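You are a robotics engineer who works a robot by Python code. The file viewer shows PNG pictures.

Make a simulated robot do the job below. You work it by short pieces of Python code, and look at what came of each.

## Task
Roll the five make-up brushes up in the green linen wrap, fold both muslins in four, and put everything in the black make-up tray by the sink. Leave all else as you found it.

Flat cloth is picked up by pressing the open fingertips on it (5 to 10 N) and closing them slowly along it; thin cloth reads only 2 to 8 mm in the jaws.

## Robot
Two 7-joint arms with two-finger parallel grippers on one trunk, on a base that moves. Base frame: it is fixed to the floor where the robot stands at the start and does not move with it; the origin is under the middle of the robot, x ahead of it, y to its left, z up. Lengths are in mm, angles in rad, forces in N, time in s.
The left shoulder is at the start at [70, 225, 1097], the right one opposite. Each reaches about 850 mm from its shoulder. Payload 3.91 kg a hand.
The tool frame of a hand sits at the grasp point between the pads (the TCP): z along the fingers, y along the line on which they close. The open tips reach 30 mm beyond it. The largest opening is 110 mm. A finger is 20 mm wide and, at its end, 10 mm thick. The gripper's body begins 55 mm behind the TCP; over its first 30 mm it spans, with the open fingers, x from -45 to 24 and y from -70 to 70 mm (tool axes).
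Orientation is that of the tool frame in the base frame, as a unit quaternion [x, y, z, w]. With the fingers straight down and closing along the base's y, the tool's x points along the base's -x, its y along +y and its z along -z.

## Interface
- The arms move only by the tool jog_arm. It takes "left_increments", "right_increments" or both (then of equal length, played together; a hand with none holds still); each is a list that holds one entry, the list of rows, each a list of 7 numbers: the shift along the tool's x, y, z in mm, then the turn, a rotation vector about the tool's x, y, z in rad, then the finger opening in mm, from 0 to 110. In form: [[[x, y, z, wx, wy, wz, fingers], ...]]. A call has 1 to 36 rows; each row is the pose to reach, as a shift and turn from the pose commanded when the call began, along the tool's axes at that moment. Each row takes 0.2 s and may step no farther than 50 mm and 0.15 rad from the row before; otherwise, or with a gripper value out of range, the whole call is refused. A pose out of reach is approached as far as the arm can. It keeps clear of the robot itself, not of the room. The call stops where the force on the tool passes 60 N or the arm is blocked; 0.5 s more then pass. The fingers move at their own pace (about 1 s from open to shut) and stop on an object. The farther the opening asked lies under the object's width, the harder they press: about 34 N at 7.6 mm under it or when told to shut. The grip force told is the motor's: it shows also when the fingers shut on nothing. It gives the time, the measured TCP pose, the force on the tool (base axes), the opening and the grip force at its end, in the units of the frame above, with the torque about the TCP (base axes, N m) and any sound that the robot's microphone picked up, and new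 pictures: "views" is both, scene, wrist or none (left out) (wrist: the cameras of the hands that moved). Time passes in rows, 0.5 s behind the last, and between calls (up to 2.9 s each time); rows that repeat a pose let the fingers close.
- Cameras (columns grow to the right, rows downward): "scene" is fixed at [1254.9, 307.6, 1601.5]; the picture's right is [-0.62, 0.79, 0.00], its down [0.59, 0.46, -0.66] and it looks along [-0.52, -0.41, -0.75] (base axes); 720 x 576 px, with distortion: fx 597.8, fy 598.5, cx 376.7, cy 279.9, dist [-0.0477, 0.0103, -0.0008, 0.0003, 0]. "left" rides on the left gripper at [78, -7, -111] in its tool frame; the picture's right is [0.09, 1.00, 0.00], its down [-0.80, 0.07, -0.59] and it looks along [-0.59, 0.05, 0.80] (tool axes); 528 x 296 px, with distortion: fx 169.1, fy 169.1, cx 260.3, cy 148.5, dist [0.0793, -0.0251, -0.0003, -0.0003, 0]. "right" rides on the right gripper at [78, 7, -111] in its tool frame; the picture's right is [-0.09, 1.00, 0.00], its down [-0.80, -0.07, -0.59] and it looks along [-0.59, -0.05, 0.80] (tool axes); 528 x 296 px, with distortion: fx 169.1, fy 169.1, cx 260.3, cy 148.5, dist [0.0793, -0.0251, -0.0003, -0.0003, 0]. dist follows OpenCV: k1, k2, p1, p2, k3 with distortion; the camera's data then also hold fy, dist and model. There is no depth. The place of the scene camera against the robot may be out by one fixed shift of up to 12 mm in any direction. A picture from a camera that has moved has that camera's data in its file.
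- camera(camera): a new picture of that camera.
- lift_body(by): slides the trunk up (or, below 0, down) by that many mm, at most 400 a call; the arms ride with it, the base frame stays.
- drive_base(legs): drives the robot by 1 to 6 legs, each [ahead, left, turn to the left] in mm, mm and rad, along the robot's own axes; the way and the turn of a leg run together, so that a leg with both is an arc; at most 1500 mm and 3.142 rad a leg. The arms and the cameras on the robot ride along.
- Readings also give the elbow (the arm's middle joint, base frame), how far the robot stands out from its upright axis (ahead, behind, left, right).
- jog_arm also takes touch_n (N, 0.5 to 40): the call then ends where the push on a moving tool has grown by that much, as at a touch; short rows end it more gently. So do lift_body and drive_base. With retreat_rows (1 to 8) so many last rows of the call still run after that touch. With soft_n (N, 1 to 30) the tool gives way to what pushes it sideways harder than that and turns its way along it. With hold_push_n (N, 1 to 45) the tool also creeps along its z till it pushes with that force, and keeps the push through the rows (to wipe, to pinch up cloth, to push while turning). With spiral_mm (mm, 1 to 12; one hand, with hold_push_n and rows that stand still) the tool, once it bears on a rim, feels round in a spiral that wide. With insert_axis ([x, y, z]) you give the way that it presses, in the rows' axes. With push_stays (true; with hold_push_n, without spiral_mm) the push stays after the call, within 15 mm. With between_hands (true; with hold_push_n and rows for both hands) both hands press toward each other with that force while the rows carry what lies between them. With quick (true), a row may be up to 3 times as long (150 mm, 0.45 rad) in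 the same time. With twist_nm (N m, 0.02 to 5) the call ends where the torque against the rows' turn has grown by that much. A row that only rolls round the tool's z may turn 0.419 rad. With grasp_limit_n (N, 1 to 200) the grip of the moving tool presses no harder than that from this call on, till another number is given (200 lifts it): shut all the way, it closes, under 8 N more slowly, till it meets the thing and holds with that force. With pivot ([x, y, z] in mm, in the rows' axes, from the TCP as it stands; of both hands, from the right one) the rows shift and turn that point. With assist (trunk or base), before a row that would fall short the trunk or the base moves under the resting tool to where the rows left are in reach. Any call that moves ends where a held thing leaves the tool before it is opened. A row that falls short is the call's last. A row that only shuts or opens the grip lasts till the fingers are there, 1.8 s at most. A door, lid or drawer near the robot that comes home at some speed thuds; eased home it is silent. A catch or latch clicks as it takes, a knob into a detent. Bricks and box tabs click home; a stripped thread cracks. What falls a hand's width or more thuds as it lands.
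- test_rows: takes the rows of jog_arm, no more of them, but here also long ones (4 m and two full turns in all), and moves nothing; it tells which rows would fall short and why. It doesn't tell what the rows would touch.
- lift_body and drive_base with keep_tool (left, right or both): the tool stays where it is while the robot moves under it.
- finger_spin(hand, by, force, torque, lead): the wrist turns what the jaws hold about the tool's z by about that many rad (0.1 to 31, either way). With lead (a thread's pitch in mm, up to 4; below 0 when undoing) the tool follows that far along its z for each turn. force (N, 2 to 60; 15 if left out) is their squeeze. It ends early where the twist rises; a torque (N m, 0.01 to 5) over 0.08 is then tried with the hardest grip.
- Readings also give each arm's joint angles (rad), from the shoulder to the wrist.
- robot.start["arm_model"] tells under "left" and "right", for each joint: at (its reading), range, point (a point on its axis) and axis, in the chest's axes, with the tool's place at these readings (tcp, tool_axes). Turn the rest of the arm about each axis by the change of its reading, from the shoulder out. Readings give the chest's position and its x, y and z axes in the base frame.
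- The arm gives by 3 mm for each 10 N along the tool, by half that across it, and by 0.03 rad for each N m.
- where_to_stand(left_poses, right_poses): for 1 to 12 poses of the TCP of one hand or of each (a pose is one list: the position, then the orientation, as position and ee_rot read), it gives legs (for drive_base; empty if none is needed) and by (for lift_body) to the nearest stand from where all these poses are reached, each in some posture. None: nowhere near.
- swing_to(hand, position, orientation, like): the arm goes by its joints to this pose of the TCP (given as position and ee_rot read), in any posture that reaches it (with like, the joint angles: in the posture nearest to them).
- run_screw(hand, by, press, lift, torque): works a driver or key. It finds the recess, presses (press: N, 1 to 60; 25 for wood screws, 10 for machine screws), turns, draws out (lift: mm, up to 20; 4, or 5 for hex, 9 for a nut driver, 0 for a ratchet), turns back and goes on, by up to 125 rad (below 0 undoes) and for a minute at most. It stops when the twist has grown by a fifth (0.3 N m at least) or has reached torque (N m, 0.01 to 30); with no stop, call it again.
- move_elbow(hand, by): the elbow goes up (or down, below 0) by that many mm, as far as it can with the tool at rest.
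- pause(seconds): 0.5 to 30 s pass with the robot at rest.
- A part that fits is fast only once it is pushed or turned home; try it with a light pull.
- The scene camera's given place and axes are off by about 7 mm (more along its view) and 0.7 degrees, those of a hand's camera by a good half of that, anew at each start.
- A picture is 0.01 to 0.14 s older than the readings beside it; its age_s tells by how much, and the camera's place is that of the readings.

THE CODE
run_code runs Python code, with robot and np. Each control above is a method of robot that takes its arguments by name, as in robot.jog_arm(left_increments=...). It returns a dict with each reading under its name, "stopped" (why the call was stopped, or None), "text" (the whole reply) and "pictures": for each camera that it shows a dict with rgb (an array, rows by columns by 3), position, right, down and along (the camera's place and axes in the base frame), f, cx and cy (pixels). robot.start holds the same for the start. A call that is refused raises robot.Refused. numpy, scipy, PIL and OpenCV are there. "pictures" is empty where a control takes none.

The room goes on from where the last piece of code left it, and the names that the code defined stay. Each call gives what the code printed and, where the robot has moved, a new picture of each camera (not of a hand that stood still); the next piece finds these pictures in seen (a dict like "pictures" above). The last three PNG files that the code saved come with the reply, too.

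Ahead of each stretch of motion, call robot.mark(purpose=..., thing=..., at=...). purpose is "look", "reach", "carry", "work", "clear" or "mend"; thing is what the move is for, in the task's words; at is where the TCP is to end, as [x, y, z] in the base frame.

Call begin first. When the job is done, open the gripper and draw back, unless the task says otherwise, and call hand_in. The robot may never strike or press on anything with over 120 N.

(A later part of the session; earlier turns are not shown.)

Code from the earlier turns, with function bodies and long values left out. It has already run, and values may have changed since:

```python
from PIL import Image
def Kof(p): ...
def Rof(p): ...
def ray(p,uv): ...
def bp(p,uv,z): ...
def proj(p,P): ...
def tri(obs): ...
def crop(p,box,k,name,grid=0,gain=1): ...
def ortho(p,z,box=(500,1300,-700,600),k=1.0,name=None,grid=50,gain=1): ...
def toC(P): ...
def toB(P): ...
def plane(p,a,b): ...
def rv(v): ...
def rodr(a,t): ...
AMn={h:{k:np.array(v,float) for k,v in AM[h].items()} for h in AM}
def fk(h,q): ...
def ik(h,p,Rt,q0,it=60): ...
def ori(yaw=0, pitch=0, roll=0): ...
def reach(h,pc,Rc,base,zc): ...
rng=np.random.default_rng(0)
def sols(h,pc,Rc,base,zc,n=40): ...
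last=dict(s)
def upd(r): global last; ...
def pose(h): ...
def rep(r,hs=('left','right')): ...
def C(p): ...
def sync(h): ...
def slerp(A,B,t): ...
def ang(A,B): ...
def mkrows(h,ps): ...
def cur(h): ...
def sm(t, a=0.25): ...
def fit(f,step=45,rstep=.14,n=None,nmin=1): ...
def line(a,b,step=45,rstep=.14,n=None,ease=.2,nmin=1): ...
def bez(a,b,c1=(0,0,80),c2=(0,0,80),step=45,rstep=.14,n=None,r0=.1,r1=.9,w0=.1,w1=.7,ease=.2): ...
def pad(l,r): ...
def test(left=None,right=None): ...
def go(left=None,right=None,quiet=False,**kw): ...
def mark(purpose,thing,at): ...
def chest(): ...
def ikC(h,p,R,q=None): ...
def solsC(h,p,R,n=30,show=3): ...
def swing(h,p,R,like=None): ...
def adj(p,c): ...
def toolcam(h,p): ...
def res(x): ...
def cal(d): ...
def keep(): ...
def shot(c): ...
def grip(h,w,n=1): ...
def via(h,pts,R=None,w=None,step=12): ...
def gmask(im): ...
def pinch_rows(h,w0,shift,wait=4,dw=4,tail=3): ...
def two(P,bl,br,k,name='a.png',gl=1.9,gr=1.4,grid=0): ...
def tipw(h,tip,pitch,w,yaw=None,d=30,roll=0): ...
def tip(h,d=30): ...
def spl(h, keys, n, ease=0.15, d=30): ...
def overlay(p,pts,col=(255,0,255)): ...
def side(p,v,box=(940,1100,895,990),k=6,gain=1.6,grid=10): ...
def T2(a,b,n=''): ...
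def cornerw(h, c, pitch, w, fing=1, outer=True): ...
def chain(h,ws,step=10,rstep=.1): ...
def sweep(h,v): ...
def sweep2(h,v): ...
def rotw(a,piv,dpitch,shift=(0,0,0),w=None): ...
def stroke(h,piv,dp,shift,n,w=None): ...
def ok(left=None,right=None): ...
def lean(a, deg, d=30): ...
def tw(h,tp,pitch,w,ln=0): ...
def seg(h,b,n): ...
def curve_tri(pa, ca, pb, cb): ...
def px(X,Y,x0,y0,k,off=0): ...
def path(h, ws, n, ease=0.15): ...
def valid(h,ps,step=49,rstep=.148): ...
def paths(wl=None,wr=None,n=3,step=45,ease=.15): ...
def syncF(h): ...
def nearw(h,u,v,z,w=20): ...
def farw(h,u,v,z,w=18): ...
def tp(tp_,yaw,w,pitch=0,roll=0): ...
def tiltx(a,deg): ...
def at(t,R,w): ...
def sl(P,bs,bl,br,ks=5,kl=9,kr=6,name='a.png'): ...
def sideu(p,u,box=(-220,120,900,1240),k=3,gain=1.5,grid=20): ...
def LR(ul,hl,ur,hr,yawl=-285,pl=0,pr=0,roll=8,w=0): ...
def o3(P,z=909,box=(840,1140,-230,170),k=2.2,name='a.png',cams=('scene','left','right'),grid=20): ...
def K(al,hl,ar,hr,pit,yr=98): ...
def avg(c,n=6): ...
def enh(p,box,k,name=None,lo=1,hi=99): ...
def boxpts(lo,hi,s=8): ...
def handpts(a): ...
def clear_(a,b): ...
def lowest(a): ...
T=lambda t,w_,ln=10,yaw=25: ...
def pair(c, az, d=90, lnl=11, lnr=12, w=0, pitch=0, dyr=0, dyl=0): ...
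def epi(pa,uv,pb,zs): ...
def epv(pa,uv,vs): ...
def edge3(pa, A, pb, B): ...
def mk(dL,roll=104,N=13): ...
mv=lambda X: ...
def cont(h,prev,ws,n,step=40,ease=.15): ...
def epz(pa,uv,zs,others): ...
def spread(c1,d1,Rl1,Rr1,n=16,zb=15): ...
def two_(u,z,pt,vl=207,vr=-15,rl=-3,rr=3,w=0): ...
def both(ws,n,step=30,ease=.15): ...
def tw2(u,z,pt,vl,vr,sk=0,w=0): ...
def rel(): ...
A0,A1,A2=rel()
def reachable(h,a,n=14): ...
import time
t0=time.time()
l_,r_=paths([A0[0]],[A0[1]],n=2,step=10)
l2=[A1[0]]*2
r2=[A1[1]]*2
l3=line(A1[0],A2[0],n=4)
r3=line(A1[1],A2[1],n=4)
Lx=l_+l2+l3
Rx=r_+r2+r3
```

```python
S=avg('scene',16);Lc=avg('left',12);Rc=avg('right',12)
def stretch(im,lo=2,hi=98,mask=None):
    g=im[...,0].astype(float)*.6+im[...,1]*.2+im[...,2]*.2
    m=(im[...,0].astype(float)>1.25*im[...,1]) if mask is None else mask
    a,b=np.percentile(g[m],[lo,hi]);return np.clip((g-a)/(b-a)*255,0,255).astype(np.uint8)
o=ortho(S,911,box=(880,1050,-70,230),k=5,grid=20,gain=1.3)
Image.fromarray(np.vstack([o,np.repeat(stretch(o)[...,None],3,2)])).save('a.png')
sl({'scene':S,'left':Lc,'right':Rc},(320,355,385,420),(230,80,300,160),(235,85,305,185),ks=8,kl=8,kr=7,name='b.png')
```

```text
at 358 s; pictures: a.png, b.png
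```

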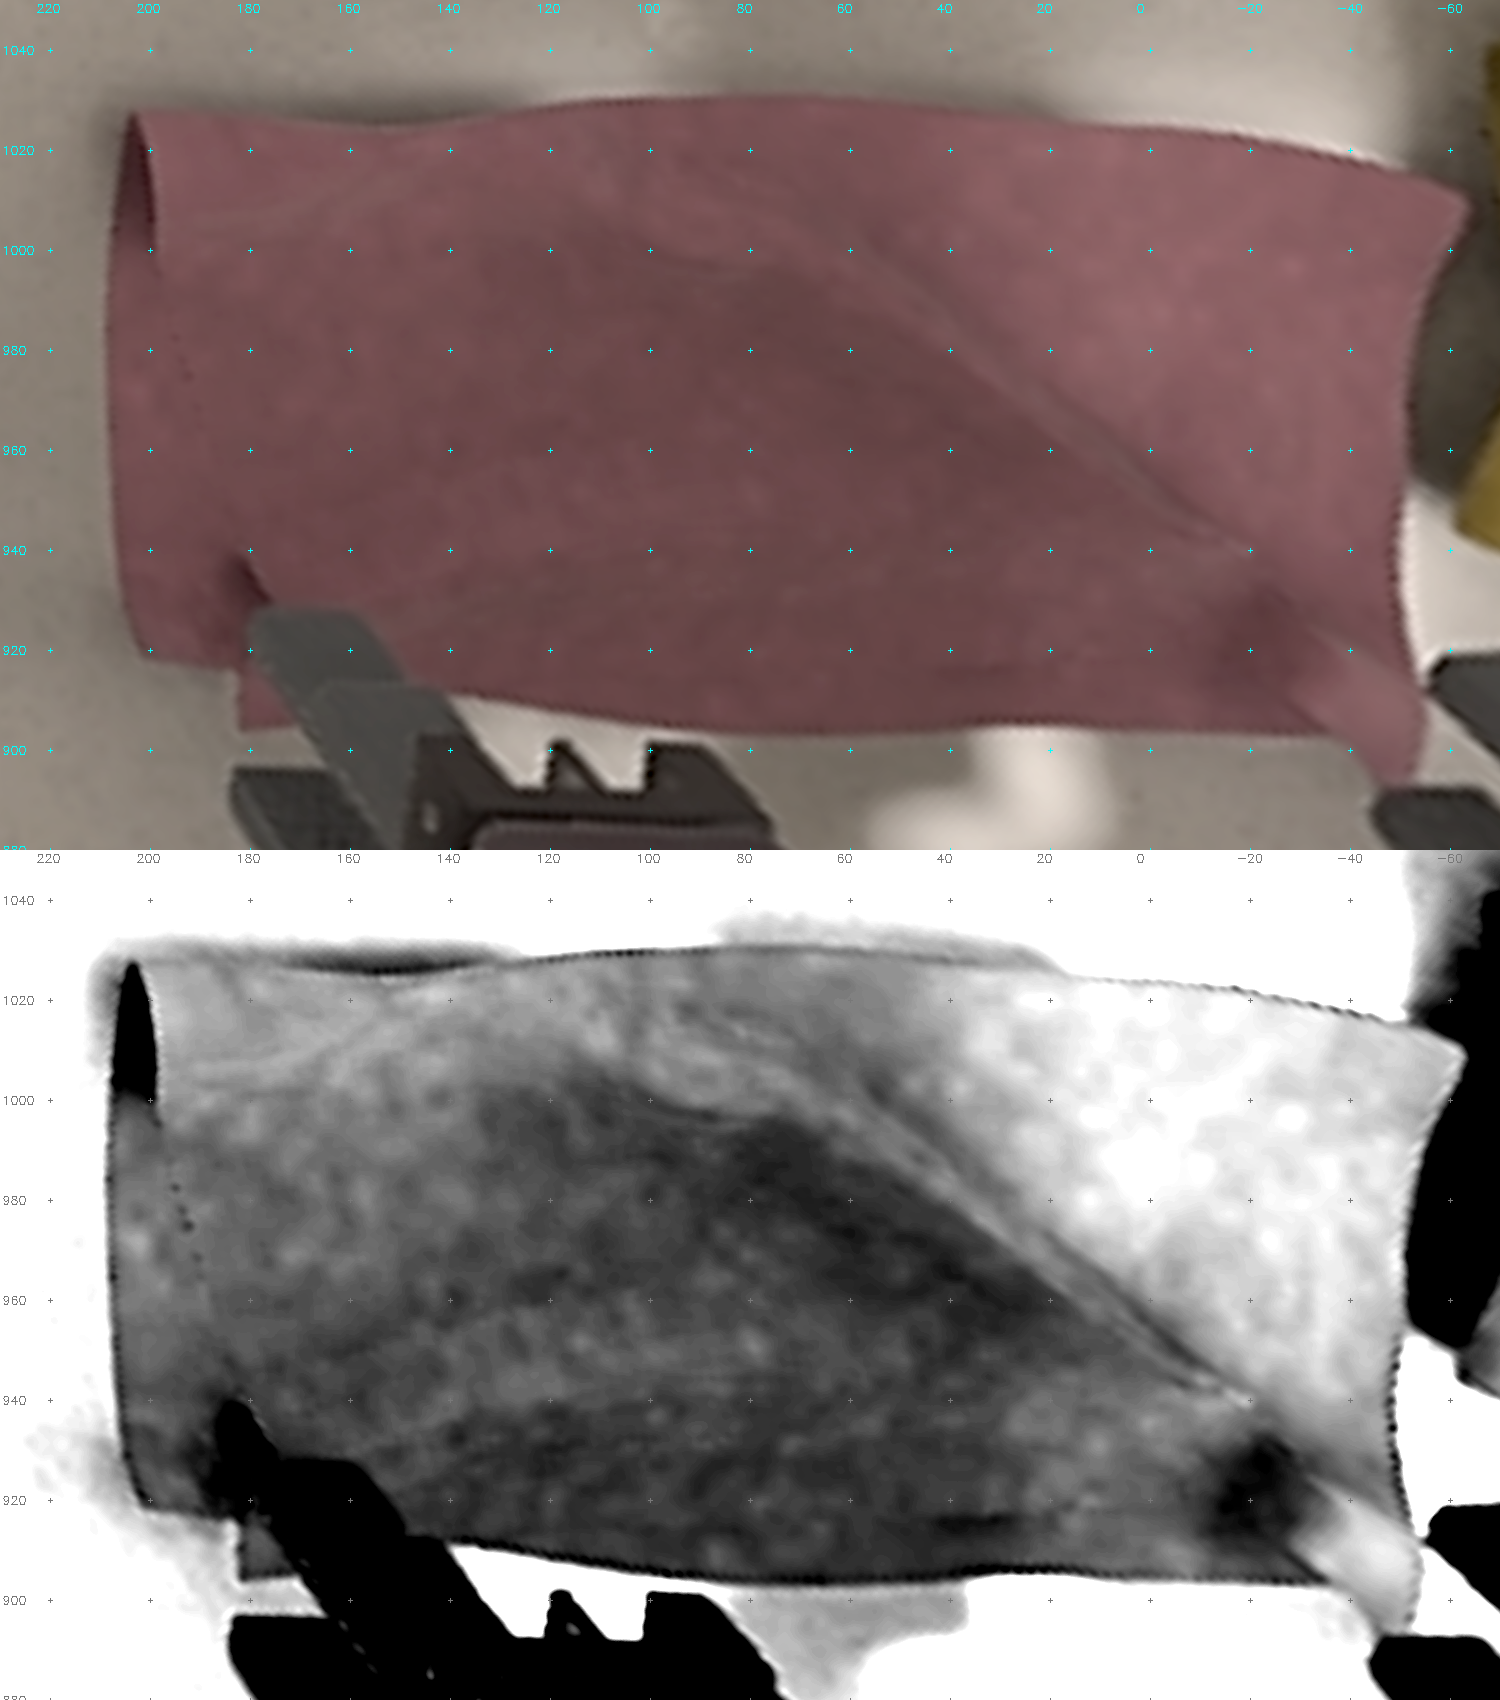

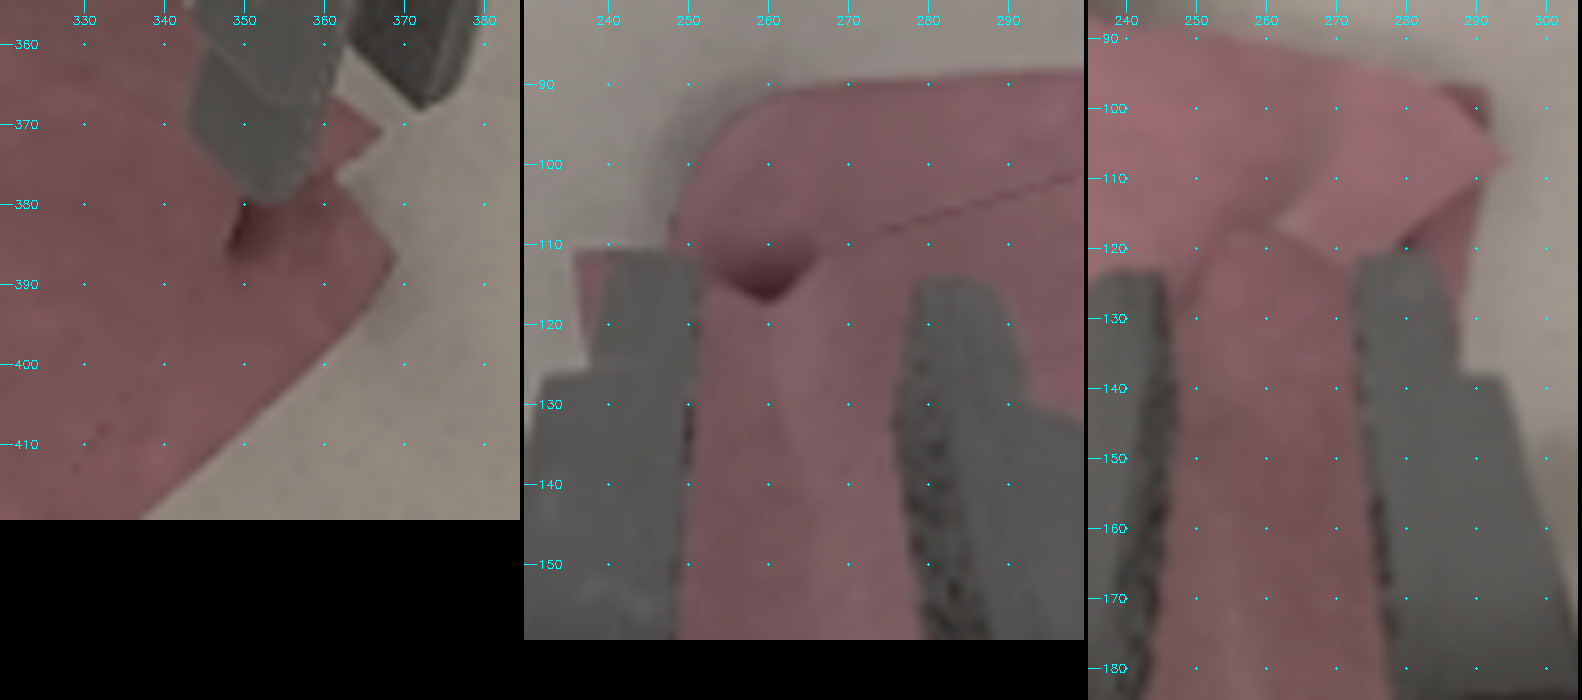

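```python
print({k:v for k,v in last.items() if 'stands' in k or 'out' in k or 'extent' in k}, AMn['right']['range'].round(2).tolist())
for dz in (0,-70,70):
  for ln in (6,11):
    s=''
    for yw in (-5,0,5,10,15,20,25):
        a=lean(tp((918,80,911-dz),yw,24),ln);b=reachable('right',a,12)
        s+=' %d:%s'%(yw,'--' if b is None else '%.2f'%b[0])
    print(dz,ln,s)
a=lean(tp((918,80,911),5,24),10);solsC('right',a[0],a[1],n=40,show=8)
a=lean(tp((918,80,911),22,24),10);_=solsC('right',a[0],a[1],n=40,show=5)
```

```text
{'stands out': [420.0, 260.0, 600.0, 290.0], "left joints allow a turn about the tool's z of": [3.665, -2.094], "right joints allow a turn about the tool's z of": [0.873, -1.745], 'left hand out of reach, approached as far as the arm can': 'row 5 (row 5: the arm would meet the other arm; short by 3.0 mm and 0.07 rad)'} [[-1.15, 2.97], [-0.4, 2.57], [-2.57, 2.57], [0.03, 2.51], [-1.47, 1.47], [-2.01, 2.01], [-3.0, 3.0]]
0 6  -5:0.05 0:0.05 5:0.06 10:0.03 15:0.06 20:0.07 25:0.07
0 11  -5:0.07 0:0.07 5:0.09 10:0.10 15:0.11 20:0.12 25:0.13
-70 6  -5:-- 0:-- 5:-- 10:-- 15:-- 20:-- 25:0.06
-70 11  -5:-- 0:-- 5:-- 10:-- 15:-- 20:-- 25:0.03
70 6  -5:0.10 0:0.11 5:0.12 10:0.12 15:0.12 20:0.12 25:0.12
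70 11  -5:0.15 0:0.14 5:0.17 10:0.17 15:0.18 20:0.09 25:0.19
   0.09 [ 0.35 -0.3  -1.1   1.59  0.09 -1.92  0.95] [ 747. -231.  994.]
   0.06 [ 0.45 -0.28 -1.23  1.57  0.5  -1.94  0.68] [ 772. -236. 1003.]
   0.03 [ 0.25 -0.37 -0.93  1.58 -0.42 -1.94  1.28] [ 722. -212.  993.]
   0.03 [ 0.53 -0.28 -1.32  1.53  0.78 -1.98  0.5 ] [ 790. -234. 1014.]
   0.03 [ 0.53 -0.28 -1.32  1.53  0.78 -1.98  0.5 ] [ 790. -234. 1014.]
   0.03 [ 0.53 -0.28 -1.32  1.53  0.78 -1.98  0.5 ] [ 790. -234. 1014.]
   0.03 [ 0.53 -0.28 -1.32  1.53  0.78 -1.98  0.5 ] [ 790. -234. 1014.]
   0.03 [ 0.25 -0.37 -0.93  1.58 -0.43 -1.94  1.28] [ 721. -212.  993.]
   0.12 [ 0.31 -0.29 -1.07  1.63  0.09 -1.89  0.63] [ 738. -234.  989.]
   0.12 [ 0.31 -0.29 -1.07  1.63  0.09 -1.89  0.63] [ 739. -234.  989.]
   0.11 [ 0.34 -0.27 -1.11  1.62  0.22 -1.89  0.54] [ 746. -237.  991.]
   0.11 [ 0.31 -0.29 -1.06  1.63  0.06 -1.89  0.64] [ 737. -234.  989.]
   0.11 [ 0.34 -0.27 -1.12  1.62  0.24 -1.89  0.53] [ 747. -237.  991.]
at 358 s; pictures: none, as the robot has not moved
```

```python
for yw,ln in ((20,11),(22,11),(24,11),(26,11)):
    hr=lean(tp((916,77,936),yw,24),ln);hl=lean(tp((1013,78,936),-178,40),10)
    pr=lean(tp((916,77,909),yw,24),ln);pl=lean(tp((1020,78,909),-178,40),10)
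    ml=tp((985,150,962),-135,32,2,-2);mr=tp((912,30,956),55,24,14,3)
    Lx,Rx=paths([ml,hl],[mr,hr],n=12)
    k=ok(Lx+[pl],Rx+[pr]);print(yw,ln,len(Lx),k,min(clear_(a,b) for a,b in zip(Lx,Rx)).round())
    if k: break
if k:
    mark('reach','pink muslin, middle line for the second fold',hr[0])
    r=go(Lx,Rx)
    P93={c:avg(c,8) for c in ('scene','left','right')}
    o3(P93,911,box=(870,1070,-20,180),k=3.8)
```

```text
TEST: left hand would fall short: row 14 (row 14: joint 1, 2 at its end (1 is at the shoulder); short by 8.0 mm and 0.0 rad; another posture of the arm reaches the last pose; with assist the robot looks for a place from which the rows are in reach)
20 11 13 False 29.0
TEST: left hand would fall short: row 14 (row 14: joint 1, 2 at its end (1 is at the shoulder); short by 8.0 mm and 0.0 rad; another posture of the arm reaches the last pose; with assist the robot looks for a place from which the rows are in reach)
22 11 13 False 29.0
TEST: left hand would fall short: row 14 (row 14: joint 1, 2 at its end (1 is at the shoulder); short by 8.0 mm and 0.0 rad; another posture of the arm reaches the last pose; with assist the robot looks for a place from which the rows are in reach)
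24 11 13 False 28.0
TEST: left hand would fall short: row 14 (row 14: joint 1, 2 at its end (1 is at the shoulder); short by 8.0 mm and 0.0 rad; another posture of the arm reaches the last pose; with assist the robot looks for a place from which the rows are in reach)
26 11 13 False 28.0
at 358 s; pictures: scene
```

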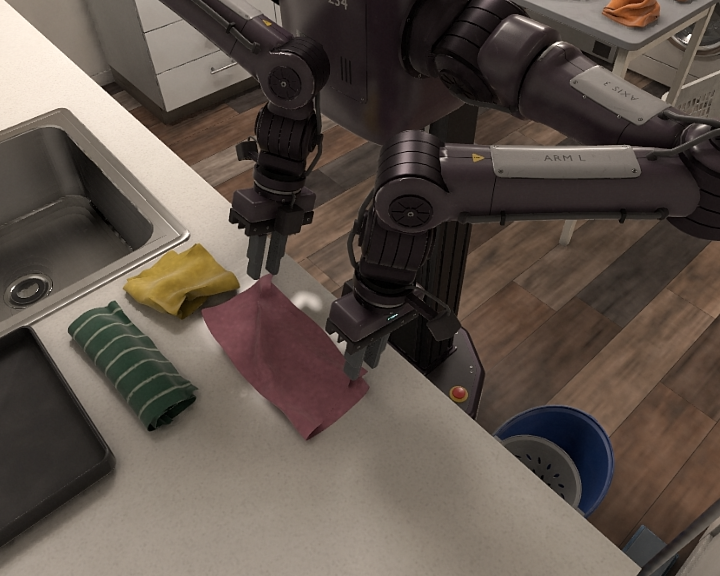

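```python
pl=lean(tp((1020,78,909),-178,40),10);o=solsC('left',pl[0],pl[1],n=60,show=0)
for mg,q,el in sorted(o,key=lambda a:a[1][0])[::2]: print('%.2f'%mg,q,el.round())
hr=lean(tp((916,77,936),20,24),11);pr=lean(tp((916,77,909),20,24),11)
for yl,ll in ((-178,6),(-170,10),(-160,10),(-178,2)):
    hl=lean(tp((1013,78,936),yl,40),ll);pl=lean(tp((1020,78,909),yl,40),ll)
    Lx,Rx=paths([ml,hl],[mr,hr],n=12);print(yl,ll,ok(Lx+[pl],Rx+[pr]),clear_(pl,pr).round())
```

```text
0.03 [ 1.63  0.69 -1.84  1.67 -1.44  0.17 -0.57] [ 887.  291. 1264.]
0.27 [ 1.95  0.56 -2.29  1.74 -1.09  0.39 -0.43] [ 891.  262. 1339.]
0.03 [ 2.1   0.43 -2.54  1.78 -0.84  0.5  -0.32] [ 891.  231. 1380.]
-178 6 True 30.0
-170 10 True 37.0
-160 10 True 37.0
-178 2 True 25.0
at 358 s; pictures: scene
```

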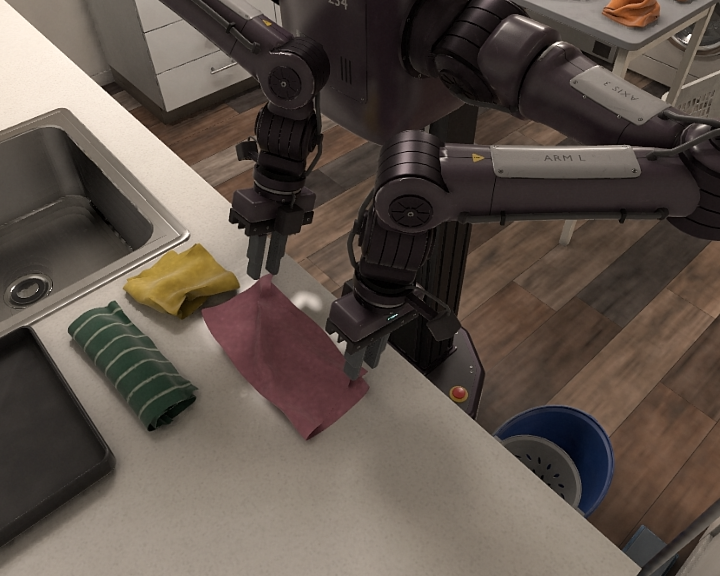

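```python
hl=lean(tp((1013,78,936),-170,40),10);pl=lean(tp((1020,78,907),-170,40),10)
Lx,Rx=paths([ml,hl],[mr,hr],n=12)
def seq_tray(vc,d=102):
    S=[pair((972,77,980),4,d,10,11,0,0,17,7),pair((990,70,1060),30,d,10,11,0,5,12,4),pair((1040,55,1095),65,d,10,11,0,15,8,2),pair((1140,30,1100),90,d,10,11,0,28,5,0),
       pair((1300,vc,1085),90,d,10,11,0,45,5,0),pair((1400,vc,1050),90,d,10,11,0,55,5,0),pair((1355,vc,985),90,d,10,11,0,44,5,0),pair((1312,vc,924),90,d,10,11,0,33,5,0)]
    return [a for a,b in S],[b for a,b in S]
for vc in (2,-124):
    a,b=seq_tray(vc);print(vc,ok(Lx+[pl]+a,Rx+[pr]+b))
```

```text
TEST: left hand would fall short: row 20, 21, 22 (row 20: joint 1, 2 at its end (1 is at the shoulder); short by 75.0 mm and 0.122 rad; another posture of the arm reaches the last pose; with assist the robot looks for a place from which the rows are in reach)
right hand would fall short: row 15 (row 15: joint 5, 7 at its end (1 is at the shoulder); short by 12.0 mm and 0.0 rad; another posture of the arm reaches the last pose; with assist the robot looks for a place from which the rows are in reach)
2 False
TEST: left hand would fall short: row 19, 20, 21, 22 (row 19: joint 1, 2 at its end (1 is at the shoulder); short by 81.0 mm and 0.105 rad; another posture of the arm reaches the last pose; with assist the robot looks for a place from which the rows are in reach)
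right hand would fall short: row 15 (row 15: joint 5, 7 at its end (1 is at the shoulder); short by 12.0 mm and 0.0 rad; another posture of the arm reaches the last pose; with assist the robot looks for a place from which the rows are in reach)
-124 False
at 358 s; pictures: scene
```

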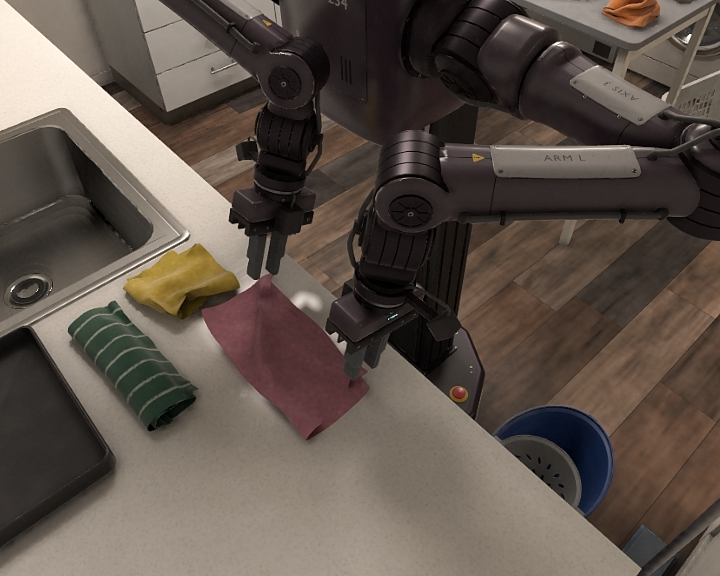

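```python
q0=np.array(last['left_joint angles']);c,A=chest()
def fkC(h,q):
    o=fk(h,q);return c+A@o[0],A@o[1],[c+A@x for x in o[2]]
print(q0.round(2),fkC('left',q0)[0].round(),pose('left')[0].round(),fkC('left',q0)[2][3].round())
def trace(q0,q1,n=10):
    for s in np.linspace(0,1,n+1):
        p,R,J=fkC('left',q0+(q1-q0)*s);print('%.1f'%s,(p+30*R[:,2]).round(),R[:,2].round(2),'el',J[3].round(),'clr',clear_((p,R,30),cur('right')).round())
for tgt in (lean(tp((1013,110,975),-165,40),10),):
    q1,k=ikC('left',tgt[0],tgt[1],np.array([1.95,.56,-2.29,1.74,-1.09,.39,-.43]));print(k,q1.round(2));trace(q0,q1)
```

```text
[-0.57  1.57  0.52  2.42 -1.36 -0.17  0.82] [914. 194. 984.] [917. 193. 983.] [ 663.  415. 1252.]
True [ 2.11  0.72 -2.27  1.82 -1.22  0.47 -0.3 ]
0.0 [921. 192. 955.] [ 0.21 -0.05 -0.98] el [ 663.  415. 1252.] clr 133.0
0.1 [922. 178. 945.] [ 0.17 -0.17 -0.97] el [ 656.  415. 1227.] clr 128.0
0.2 [926. 147. 937.] [ 0.13 -0.3  -0.94] el [ 662.  411. 1201.] clr 111.0
0.3 [932. 106. 935.] [ 0.08 -0.42 -0.9 ] el [ 681.  404. 1178.] clr 84.0
0.4 [937.  63. 937.] [ 0.01 -0.51 -0.86] el [ 712.  394. 1164.] clr 52.0
0.5 [939.  25. 941.] [-0.07 -0.55 -0.83] el [ 749.  382. 1163.] clr 25.0
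0.6 [939.  -1. 944.] [-0.15 -0.54 -0.83] el [ 788.  368. 1178.] clr 4.0
0.7 [943.  -8. 943.] [-0.21 -0.47 -0.86] el [ 823.  352. 1208.] clr 3.0
0.8 [955.   8. 943.] [-0.24 -0.35 -0.91] el [ 848.  336. 1252.] clr 11.0
0.9 [980.  47. 950.] [-0.22 -0.2  -0.95] el [ 859.  319. 1306.] clr 37.0
1.0 [1013.  110.  975.] [-0.17 -0.05 -0.98] el [ 852.  302. 1364.] clr 82.0
at 358 s; pictures: none, as the robot has not moved
```

```python
def trace2(q0,q1,n=10):
    T=[];cl=[]
    for s in np.linspace(0,1,n+1):
        p,R,J=fkC('left',q0+(q1-q0)*s);T.append(p+30*R[:,2]);cl.append(clear_((p,R,30),cur('right')))
    T=np.array(T);return T,min(cl)
for t_,yw,pt,rl in (((950,185,968),-110,10,-3),((965,175,972),-120,8,-5),((985,165,975),-130,5,-5),((975,160,975),-130,10,-8)):
    tgt=tp(t_,yw,32,pt,rl)
    o=solsC('left',tgt[0],tgt[1],n=0,show=0)
    for seed in ([1.9,1.35,-2.0,2.3,-1.3,0,.5],[2.2,1.3,-2.3,2.3,-1.2,0,.5]):
        q1,k=ikC('left',tgt[0],tgt[1],np.array(seed));T,cl=trace2(q0,q1)
        print(t_,k,q1.round(2),'zmin',T[:,2].min().round(),'vmin',T[:,1].min().round(),'clr',round(cl),T[[2,4,6,8]].round().tolist())
```

```text
(950, 185, 968) True [ 1.96  1.42 -1.97  2.31 -1.37 -0.07  0.52] zmin 954.0 vmin 165.0 clr 111 [[924.0, 187.0, 954.0], [930.0, 175.0, 954.0], [937.0, 166.0, 956.0], [944.0, 167.0, 960.0]]
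(950, 185, 968) True [ 2.27  1.39 -2.3   2.31 -1.31 -0.05  0.53] zmin 952.0 vmin 150.0 clr 98 [[924.0, 181.0, 953.0], [931.0, 162.0, 952.0], [937.0, 150.0, 955.0], [944.0, 155.0, 959.0]]
(965, 175, 972) True [ 1.96  1.35 -1.97  2.23 -1.35  0.01  0.34] zmin 952.0 vmin 148.0 clr 100 [[926.0, 184.0, 953.0], [935.0, 166.0, 953.0], [944.0, 150.0, 955.0], [955.0, 151.0, 961.0]]
(965, 175, 972) True [ 2.25  1.31 -2.29  2.24 -1.27  0.04  0.36] zmin 951.0 vmin 127.0 clr 83 [[926.0, 175.0, 952.0], [935.0, 148.0, 951.0], [944.0, 128.0, 954.0], [954.0, 134.0, 960.0]]
(985, 165, 975) True [ 1.95  1.23 -1.96  2.12 -1.36  0.08  0.19] zmin 948.0 vmin 124.0 clr 87 [[928.0, 180.0, 950.0], [940.0, 153.0, 948.0], [953.0, 129.0, 951.0], [968.0, 128.0, 959.0]]
(985, 165, 975) True [ 2.22  1.17 -2.28  2.14 -1.24  0.13  0.22] zmin 947.0 vmin 94.0 clr 64 [[928.0, 168.0, 949.0], [940.0, 127.0, 947.0], [951.0, 96.0, 951.0], [965.0, 105.0, 957.0]]
(975, 160, 975) True [ 1.96  1.35 -1.96  2.23 -1.29  0.01  0.17] zmin 954.0 vmin 138.0 clr 94 [[928.0, 181.0, 954.0], [939.0, 161.0, 954.0], [951.0, 142.0, 958.0], [963.0, 139.0, 965.0]]
(975, 160, 975) True [ 2.24  1.31 -2.29  2.24 -1.21  0.04  0.18] zmin 952.0 vmin 117.0 clr 77 [[929.0, 173.0, 952.0], [939.0, 143.0, 953.0], [951.0, 120.0, 957.0], [962.0, 123.0, 963.0]]
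at 358 s; pictures: none, as the robot has not moved
```

```python
tgt=tp((975,160,975),-130,24,10,-8)
hl=lean(tp((1013,78,936),-177,40),10)
mark('reach','pink muslin, middle line for the second fold',hl[0])
r=swing('left',tgt[0],tgt[1],like=[1.96,1.35,-1.96,2.23,-1.29,0.01,0.17])
pl=lean(tp((1020,78,907),-177,40),10)
hr=lean(tp((916,77,936),21,24),11);pr=lean(tp((916,77,907),21,24),11)
Lx,Rx=paths([hl],[mr,hr],n=10)
print(len(Lx),min(clear_(a,b) for a,b in zip(Lx,Rx)).round())
def seq_tray(vc,d=102):
    S=[pair((975,74,980),10,d,10,11,0,0,20,2),pair((990,68,1060),35,d,10,11,0,5,14,0),pair((1040,55,1095),65,d,10,11,0,15,8,0),pair((1140,30,1100),90,d,10,11,0,28,5,0),
       pair((1300,vc,1085),90,d,10,11,0,45,5,0),pair((1400,vc,1050),90,d,10,11,0,55,5,0),pair((1355,vc,985),90,d,10,11,0,44,5,0),pair((1312,vc,924),90,d,10,11,0,33,5,0)]
    return [a for a,b in S],[b for a,b in S]
for vc in (2,-124):
    a,b=seq_tray(vc);print(vc,ok(Lx+[pl]+a,Rx+[pr]+b))
```

```text
t 363.0 stopped None
  left [ 970.1  164.3 1003.9] z [ 0.17 -0.14 -0.97] x [0.65 0.76 0.  ] F [-1.2 -0.9 -0.1] w 23.1 gf 0.0 q [ 1.85  1.38 -1.84  2.24 -1.32  0.    0.16]
11 28.0
2 True
-124 True
at 363 s; pictures: scene, left
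```

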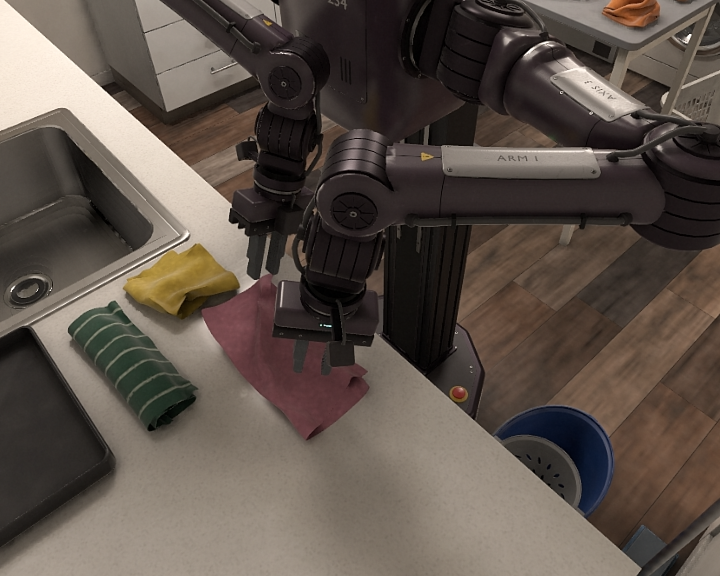

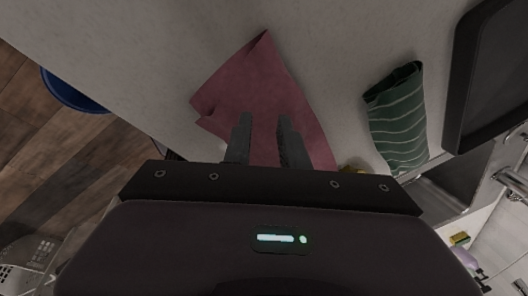

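```python
if ok(Lx,Rx):
    r=go(Lx,Rx)
    P93={c:avg(c,10) for c in ('scene','left','right')}
    o=[ortho(P93[c],911,box=(880,1060,10,150),k=5,grid=20,gain=g) for c,g in (('left',1.7),('right',1.4))]
    Image.fromarray(np.hstack(o)).save('a.png')
    enh(P93['right'],(170,80,350,190),8,'b.png',lo=3,hi=97)
```

```text
t 365.7 stopped None
  left [1018.    78.1  965. ] z [-0.17 -0.   -0.98] x [ 0.98  0.05 -0.17] F [-1.4  1.  -0.1] w 38.2 gf 0.1 q [ 1.88  0.67 -2.08  1.79 -1.3   0.32 -0.46]
  right [909.9  73.2 964.7] z [ 0.18  0.07 -0.98] x [-0.92 -0.35 -0.19] F [ 0.7 -1.1  0.8] w 22.8 gf 0.1 q [ 1.59 -0.32 -1.68  1.5  -1.44 -0.17  3.03]
at 366 s; pictures: scene, right, left, a.png, b.png
```

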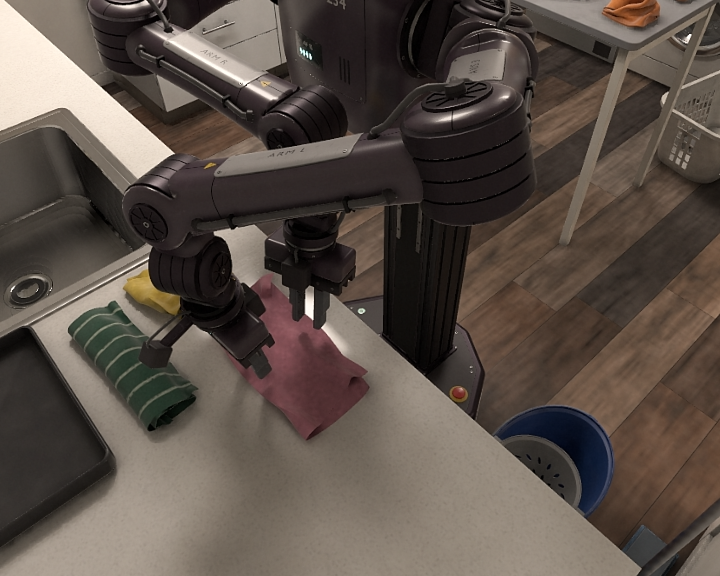

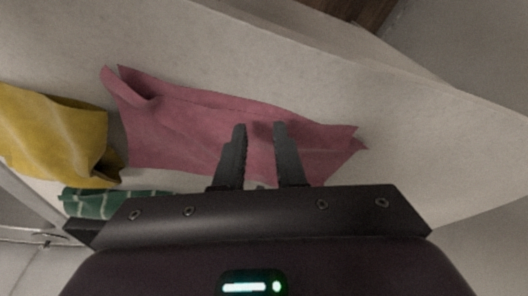

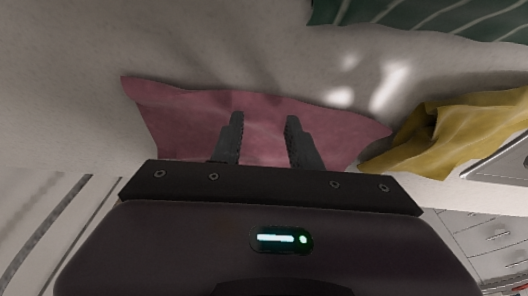

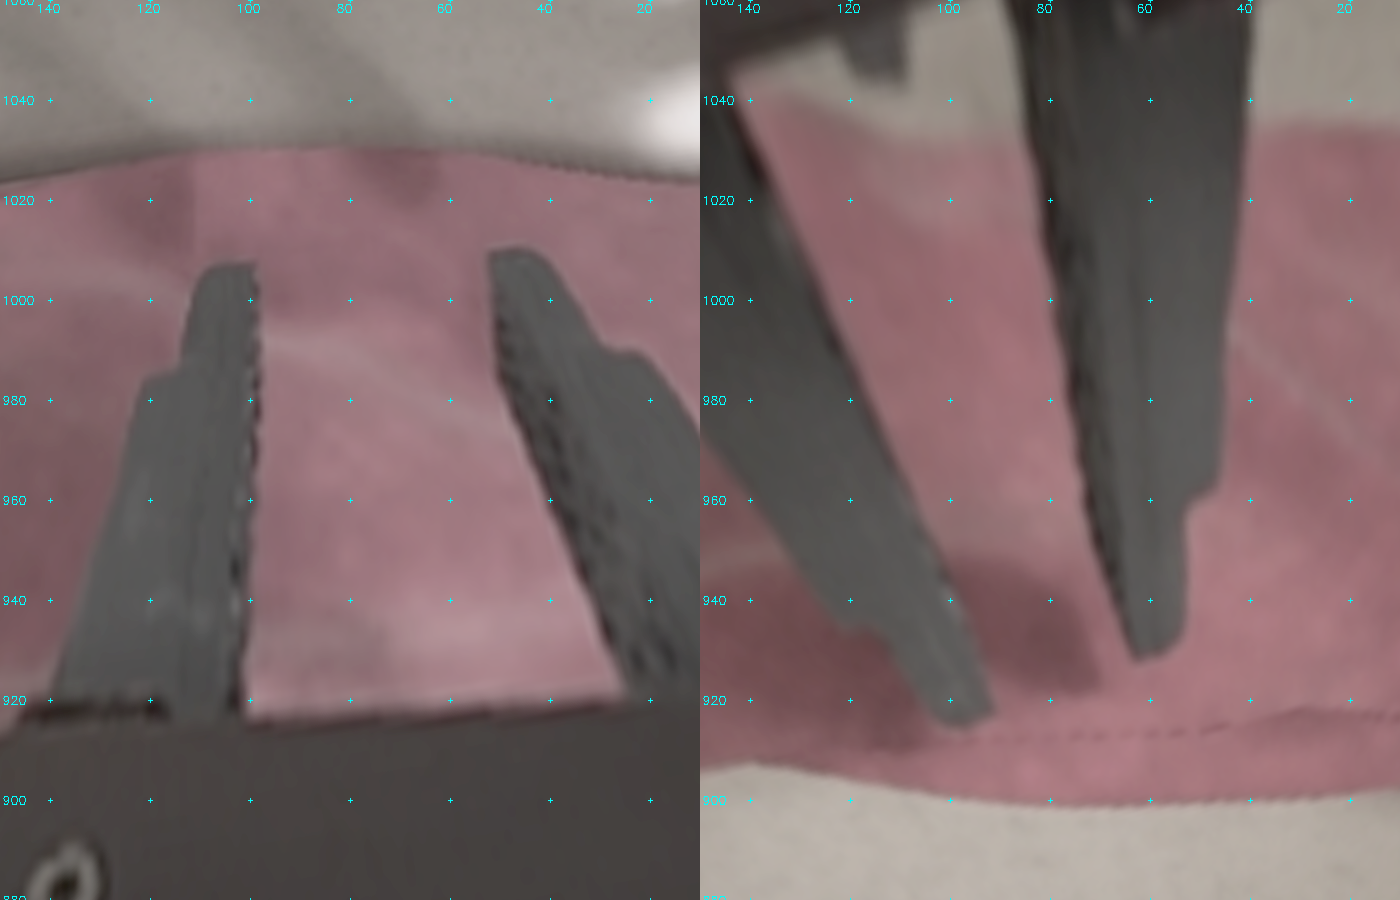

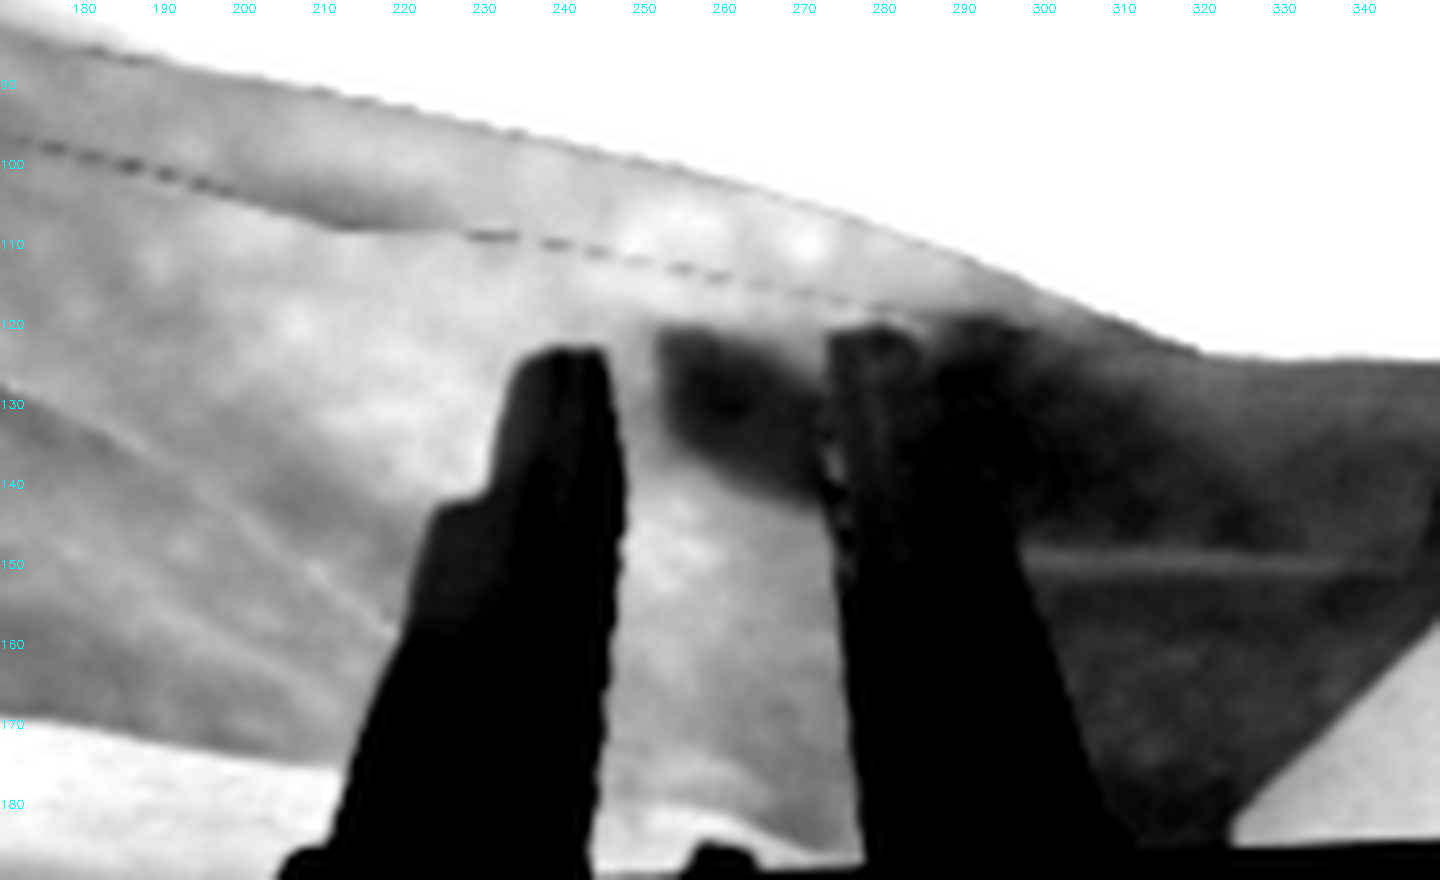

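```python
a=lean(tp((1009,78,915.5),-177,40),10);b=lean(tp((918,79,922),21,24),11)
Lx,Rx=paths([a],[b],n=4)
if ok(Lx,Rx):
    mark('reach','pink muslin, middle of the fold',a[0])
    go(Lx,Rx,quiet=True)
    p,R,w=cur('left');rows=[(p,R,w)]*4+[(p+np.array([9*i/4,0,0]),R,w) for i in range(1,5)]+[(p+np.array([9,0,0]),R,w)]
    mark('work','pink muslin, ease the top layer back',rows[-1][0])
    r=go(left=rows,hold_push_n=4);syncF('left');print(tip('left'))
    P94={c:avg(c,10) for c in ('scene','left','right')}
    o=[ortho(P94[c],910,box=(880,1060,10,150),k=5,grid=20,gain=g) for c,g in (('left',1.7),('right',1.4))]
    Image.fromarray(np.hstack(o)).save('a.png')
    enh(P94['right'],(170,80,350,190),8,'b.png',lo=3,hi=97)
```

```text
t 369.4 stopped None
  left [1022.9   77.8  942.6] z [-0.17 -0.01 -0.98] x [ 0.98  0.05 -0.17] F [-3.5  0.5  6.2] w 37.1 gf 0.1 q [ 1.83  0.65 -2.09  1.74 -1.26  0.3  -0.48]
[1018.05   77.43  911.31]
at 369 s; pictures: scene, right, left, a.png, b.png
```

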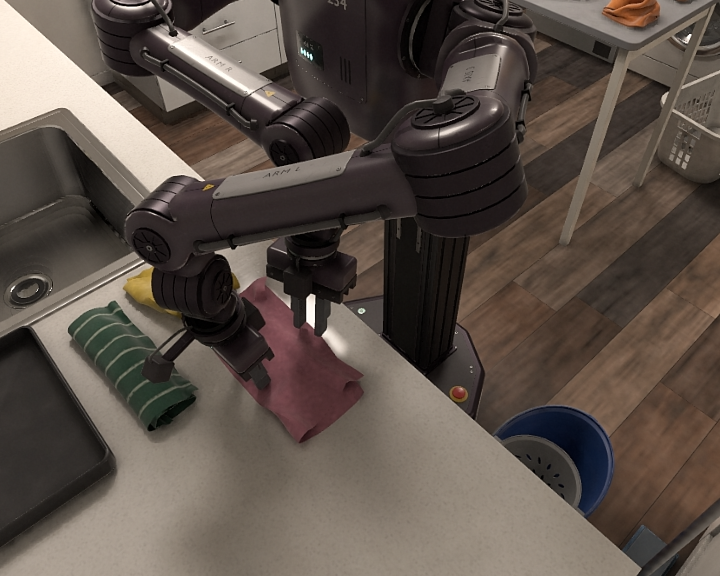

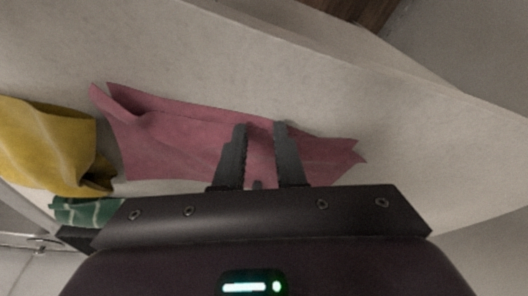

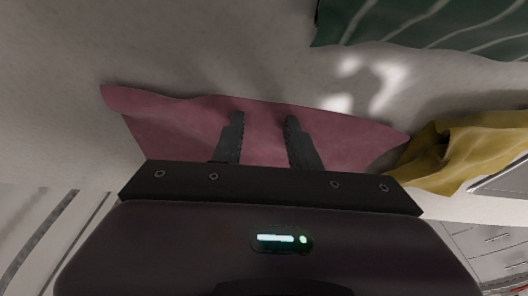

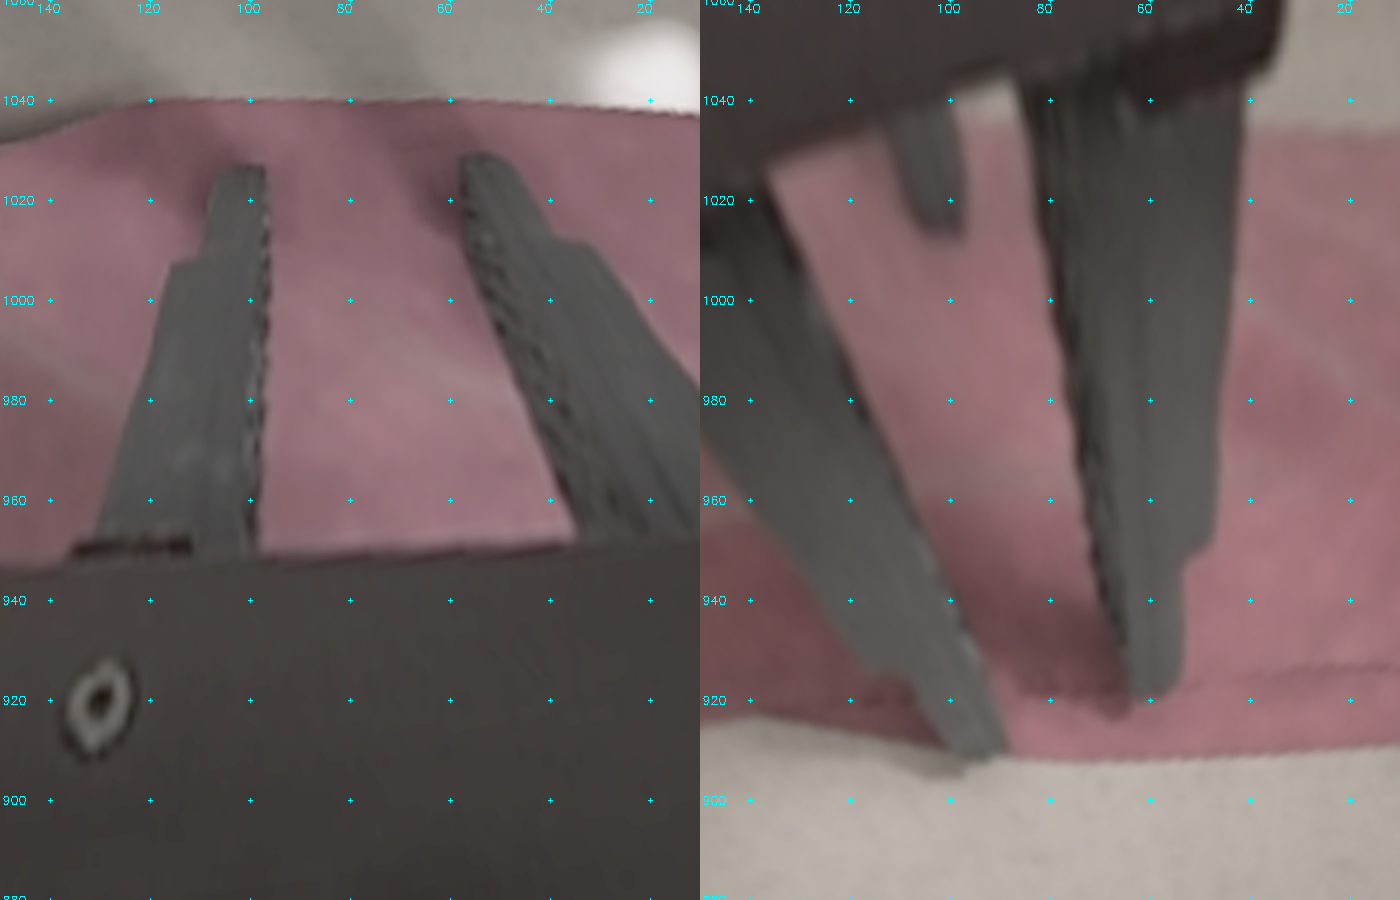

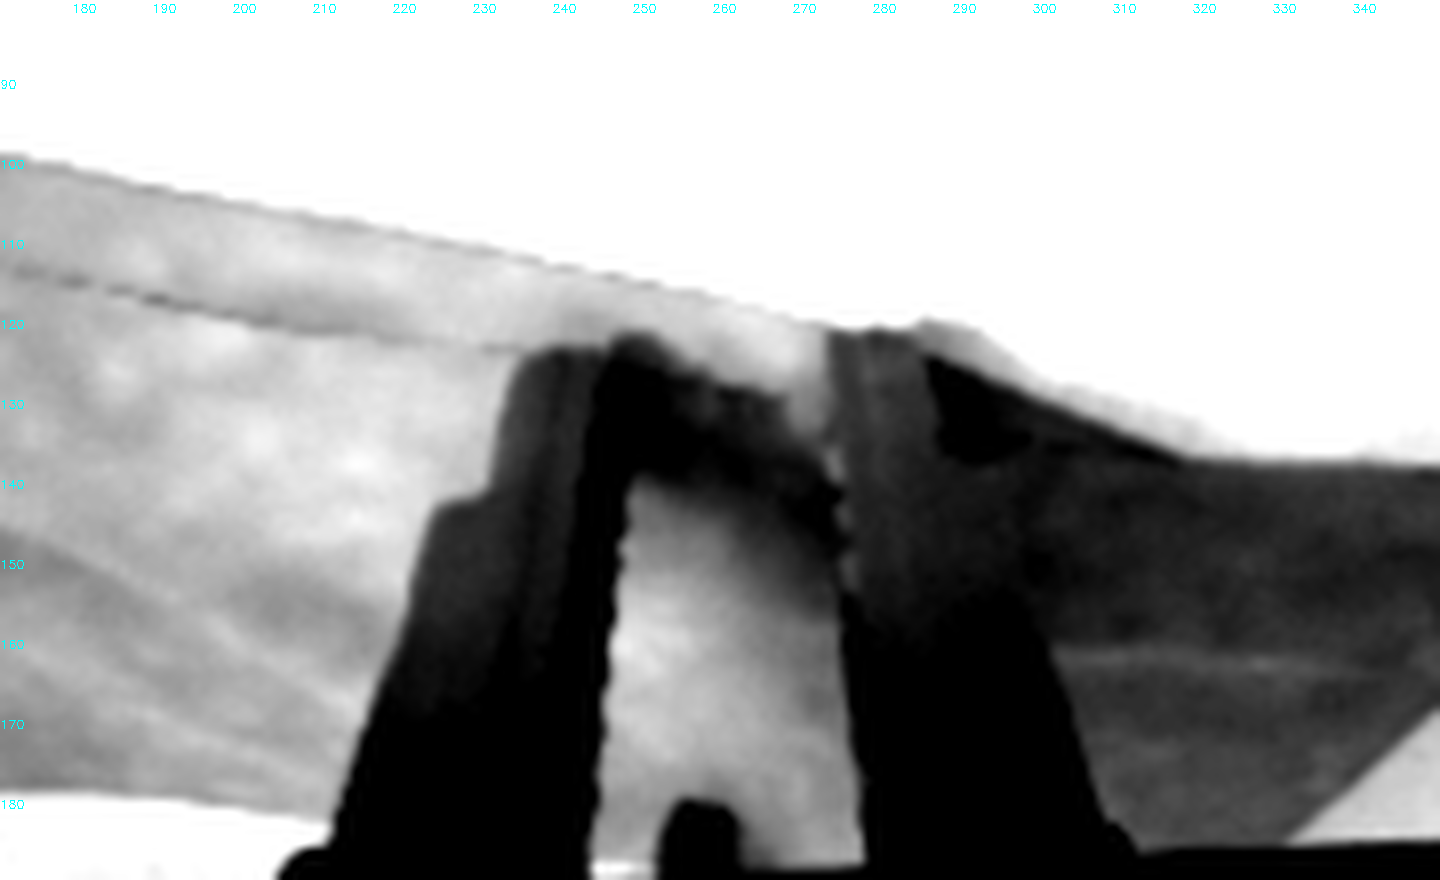

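```python
b=lean(tp((924.5,77,914.3),20,24),11)
Rx=line(cur('right'),b,n=3)
if ok(right=Rx):
    mark('reach','pink muslin, middle of the lower hem',b[0])
    r=go(right=Rx)
    P95={c:avg(c,12) for c in ('scene','right')}
    o=ortho(P95['right'],910,box=(890,950,30,120),k=14,grid=10,gain=1.4)
    Image.fromarray(o).save('a.png')
    enh(P95['right'],(205,95,315,150),12,'b.png',lo=3,hi=97)
```

```text
t 370.4 stopped None
  right [918.1  72.9 943.5] z [ 0.18  0.06 -0.98] x [-0.92 -0.34 -0.19] F [ 0.3 -0.   0.2] w 22.8 gf 0.1 q [ 1.58 -0.33 -1.74  1.46 -1.38 -0.17  3.01]
at 370 s; pictures: scene, right, a.png, b.png
```

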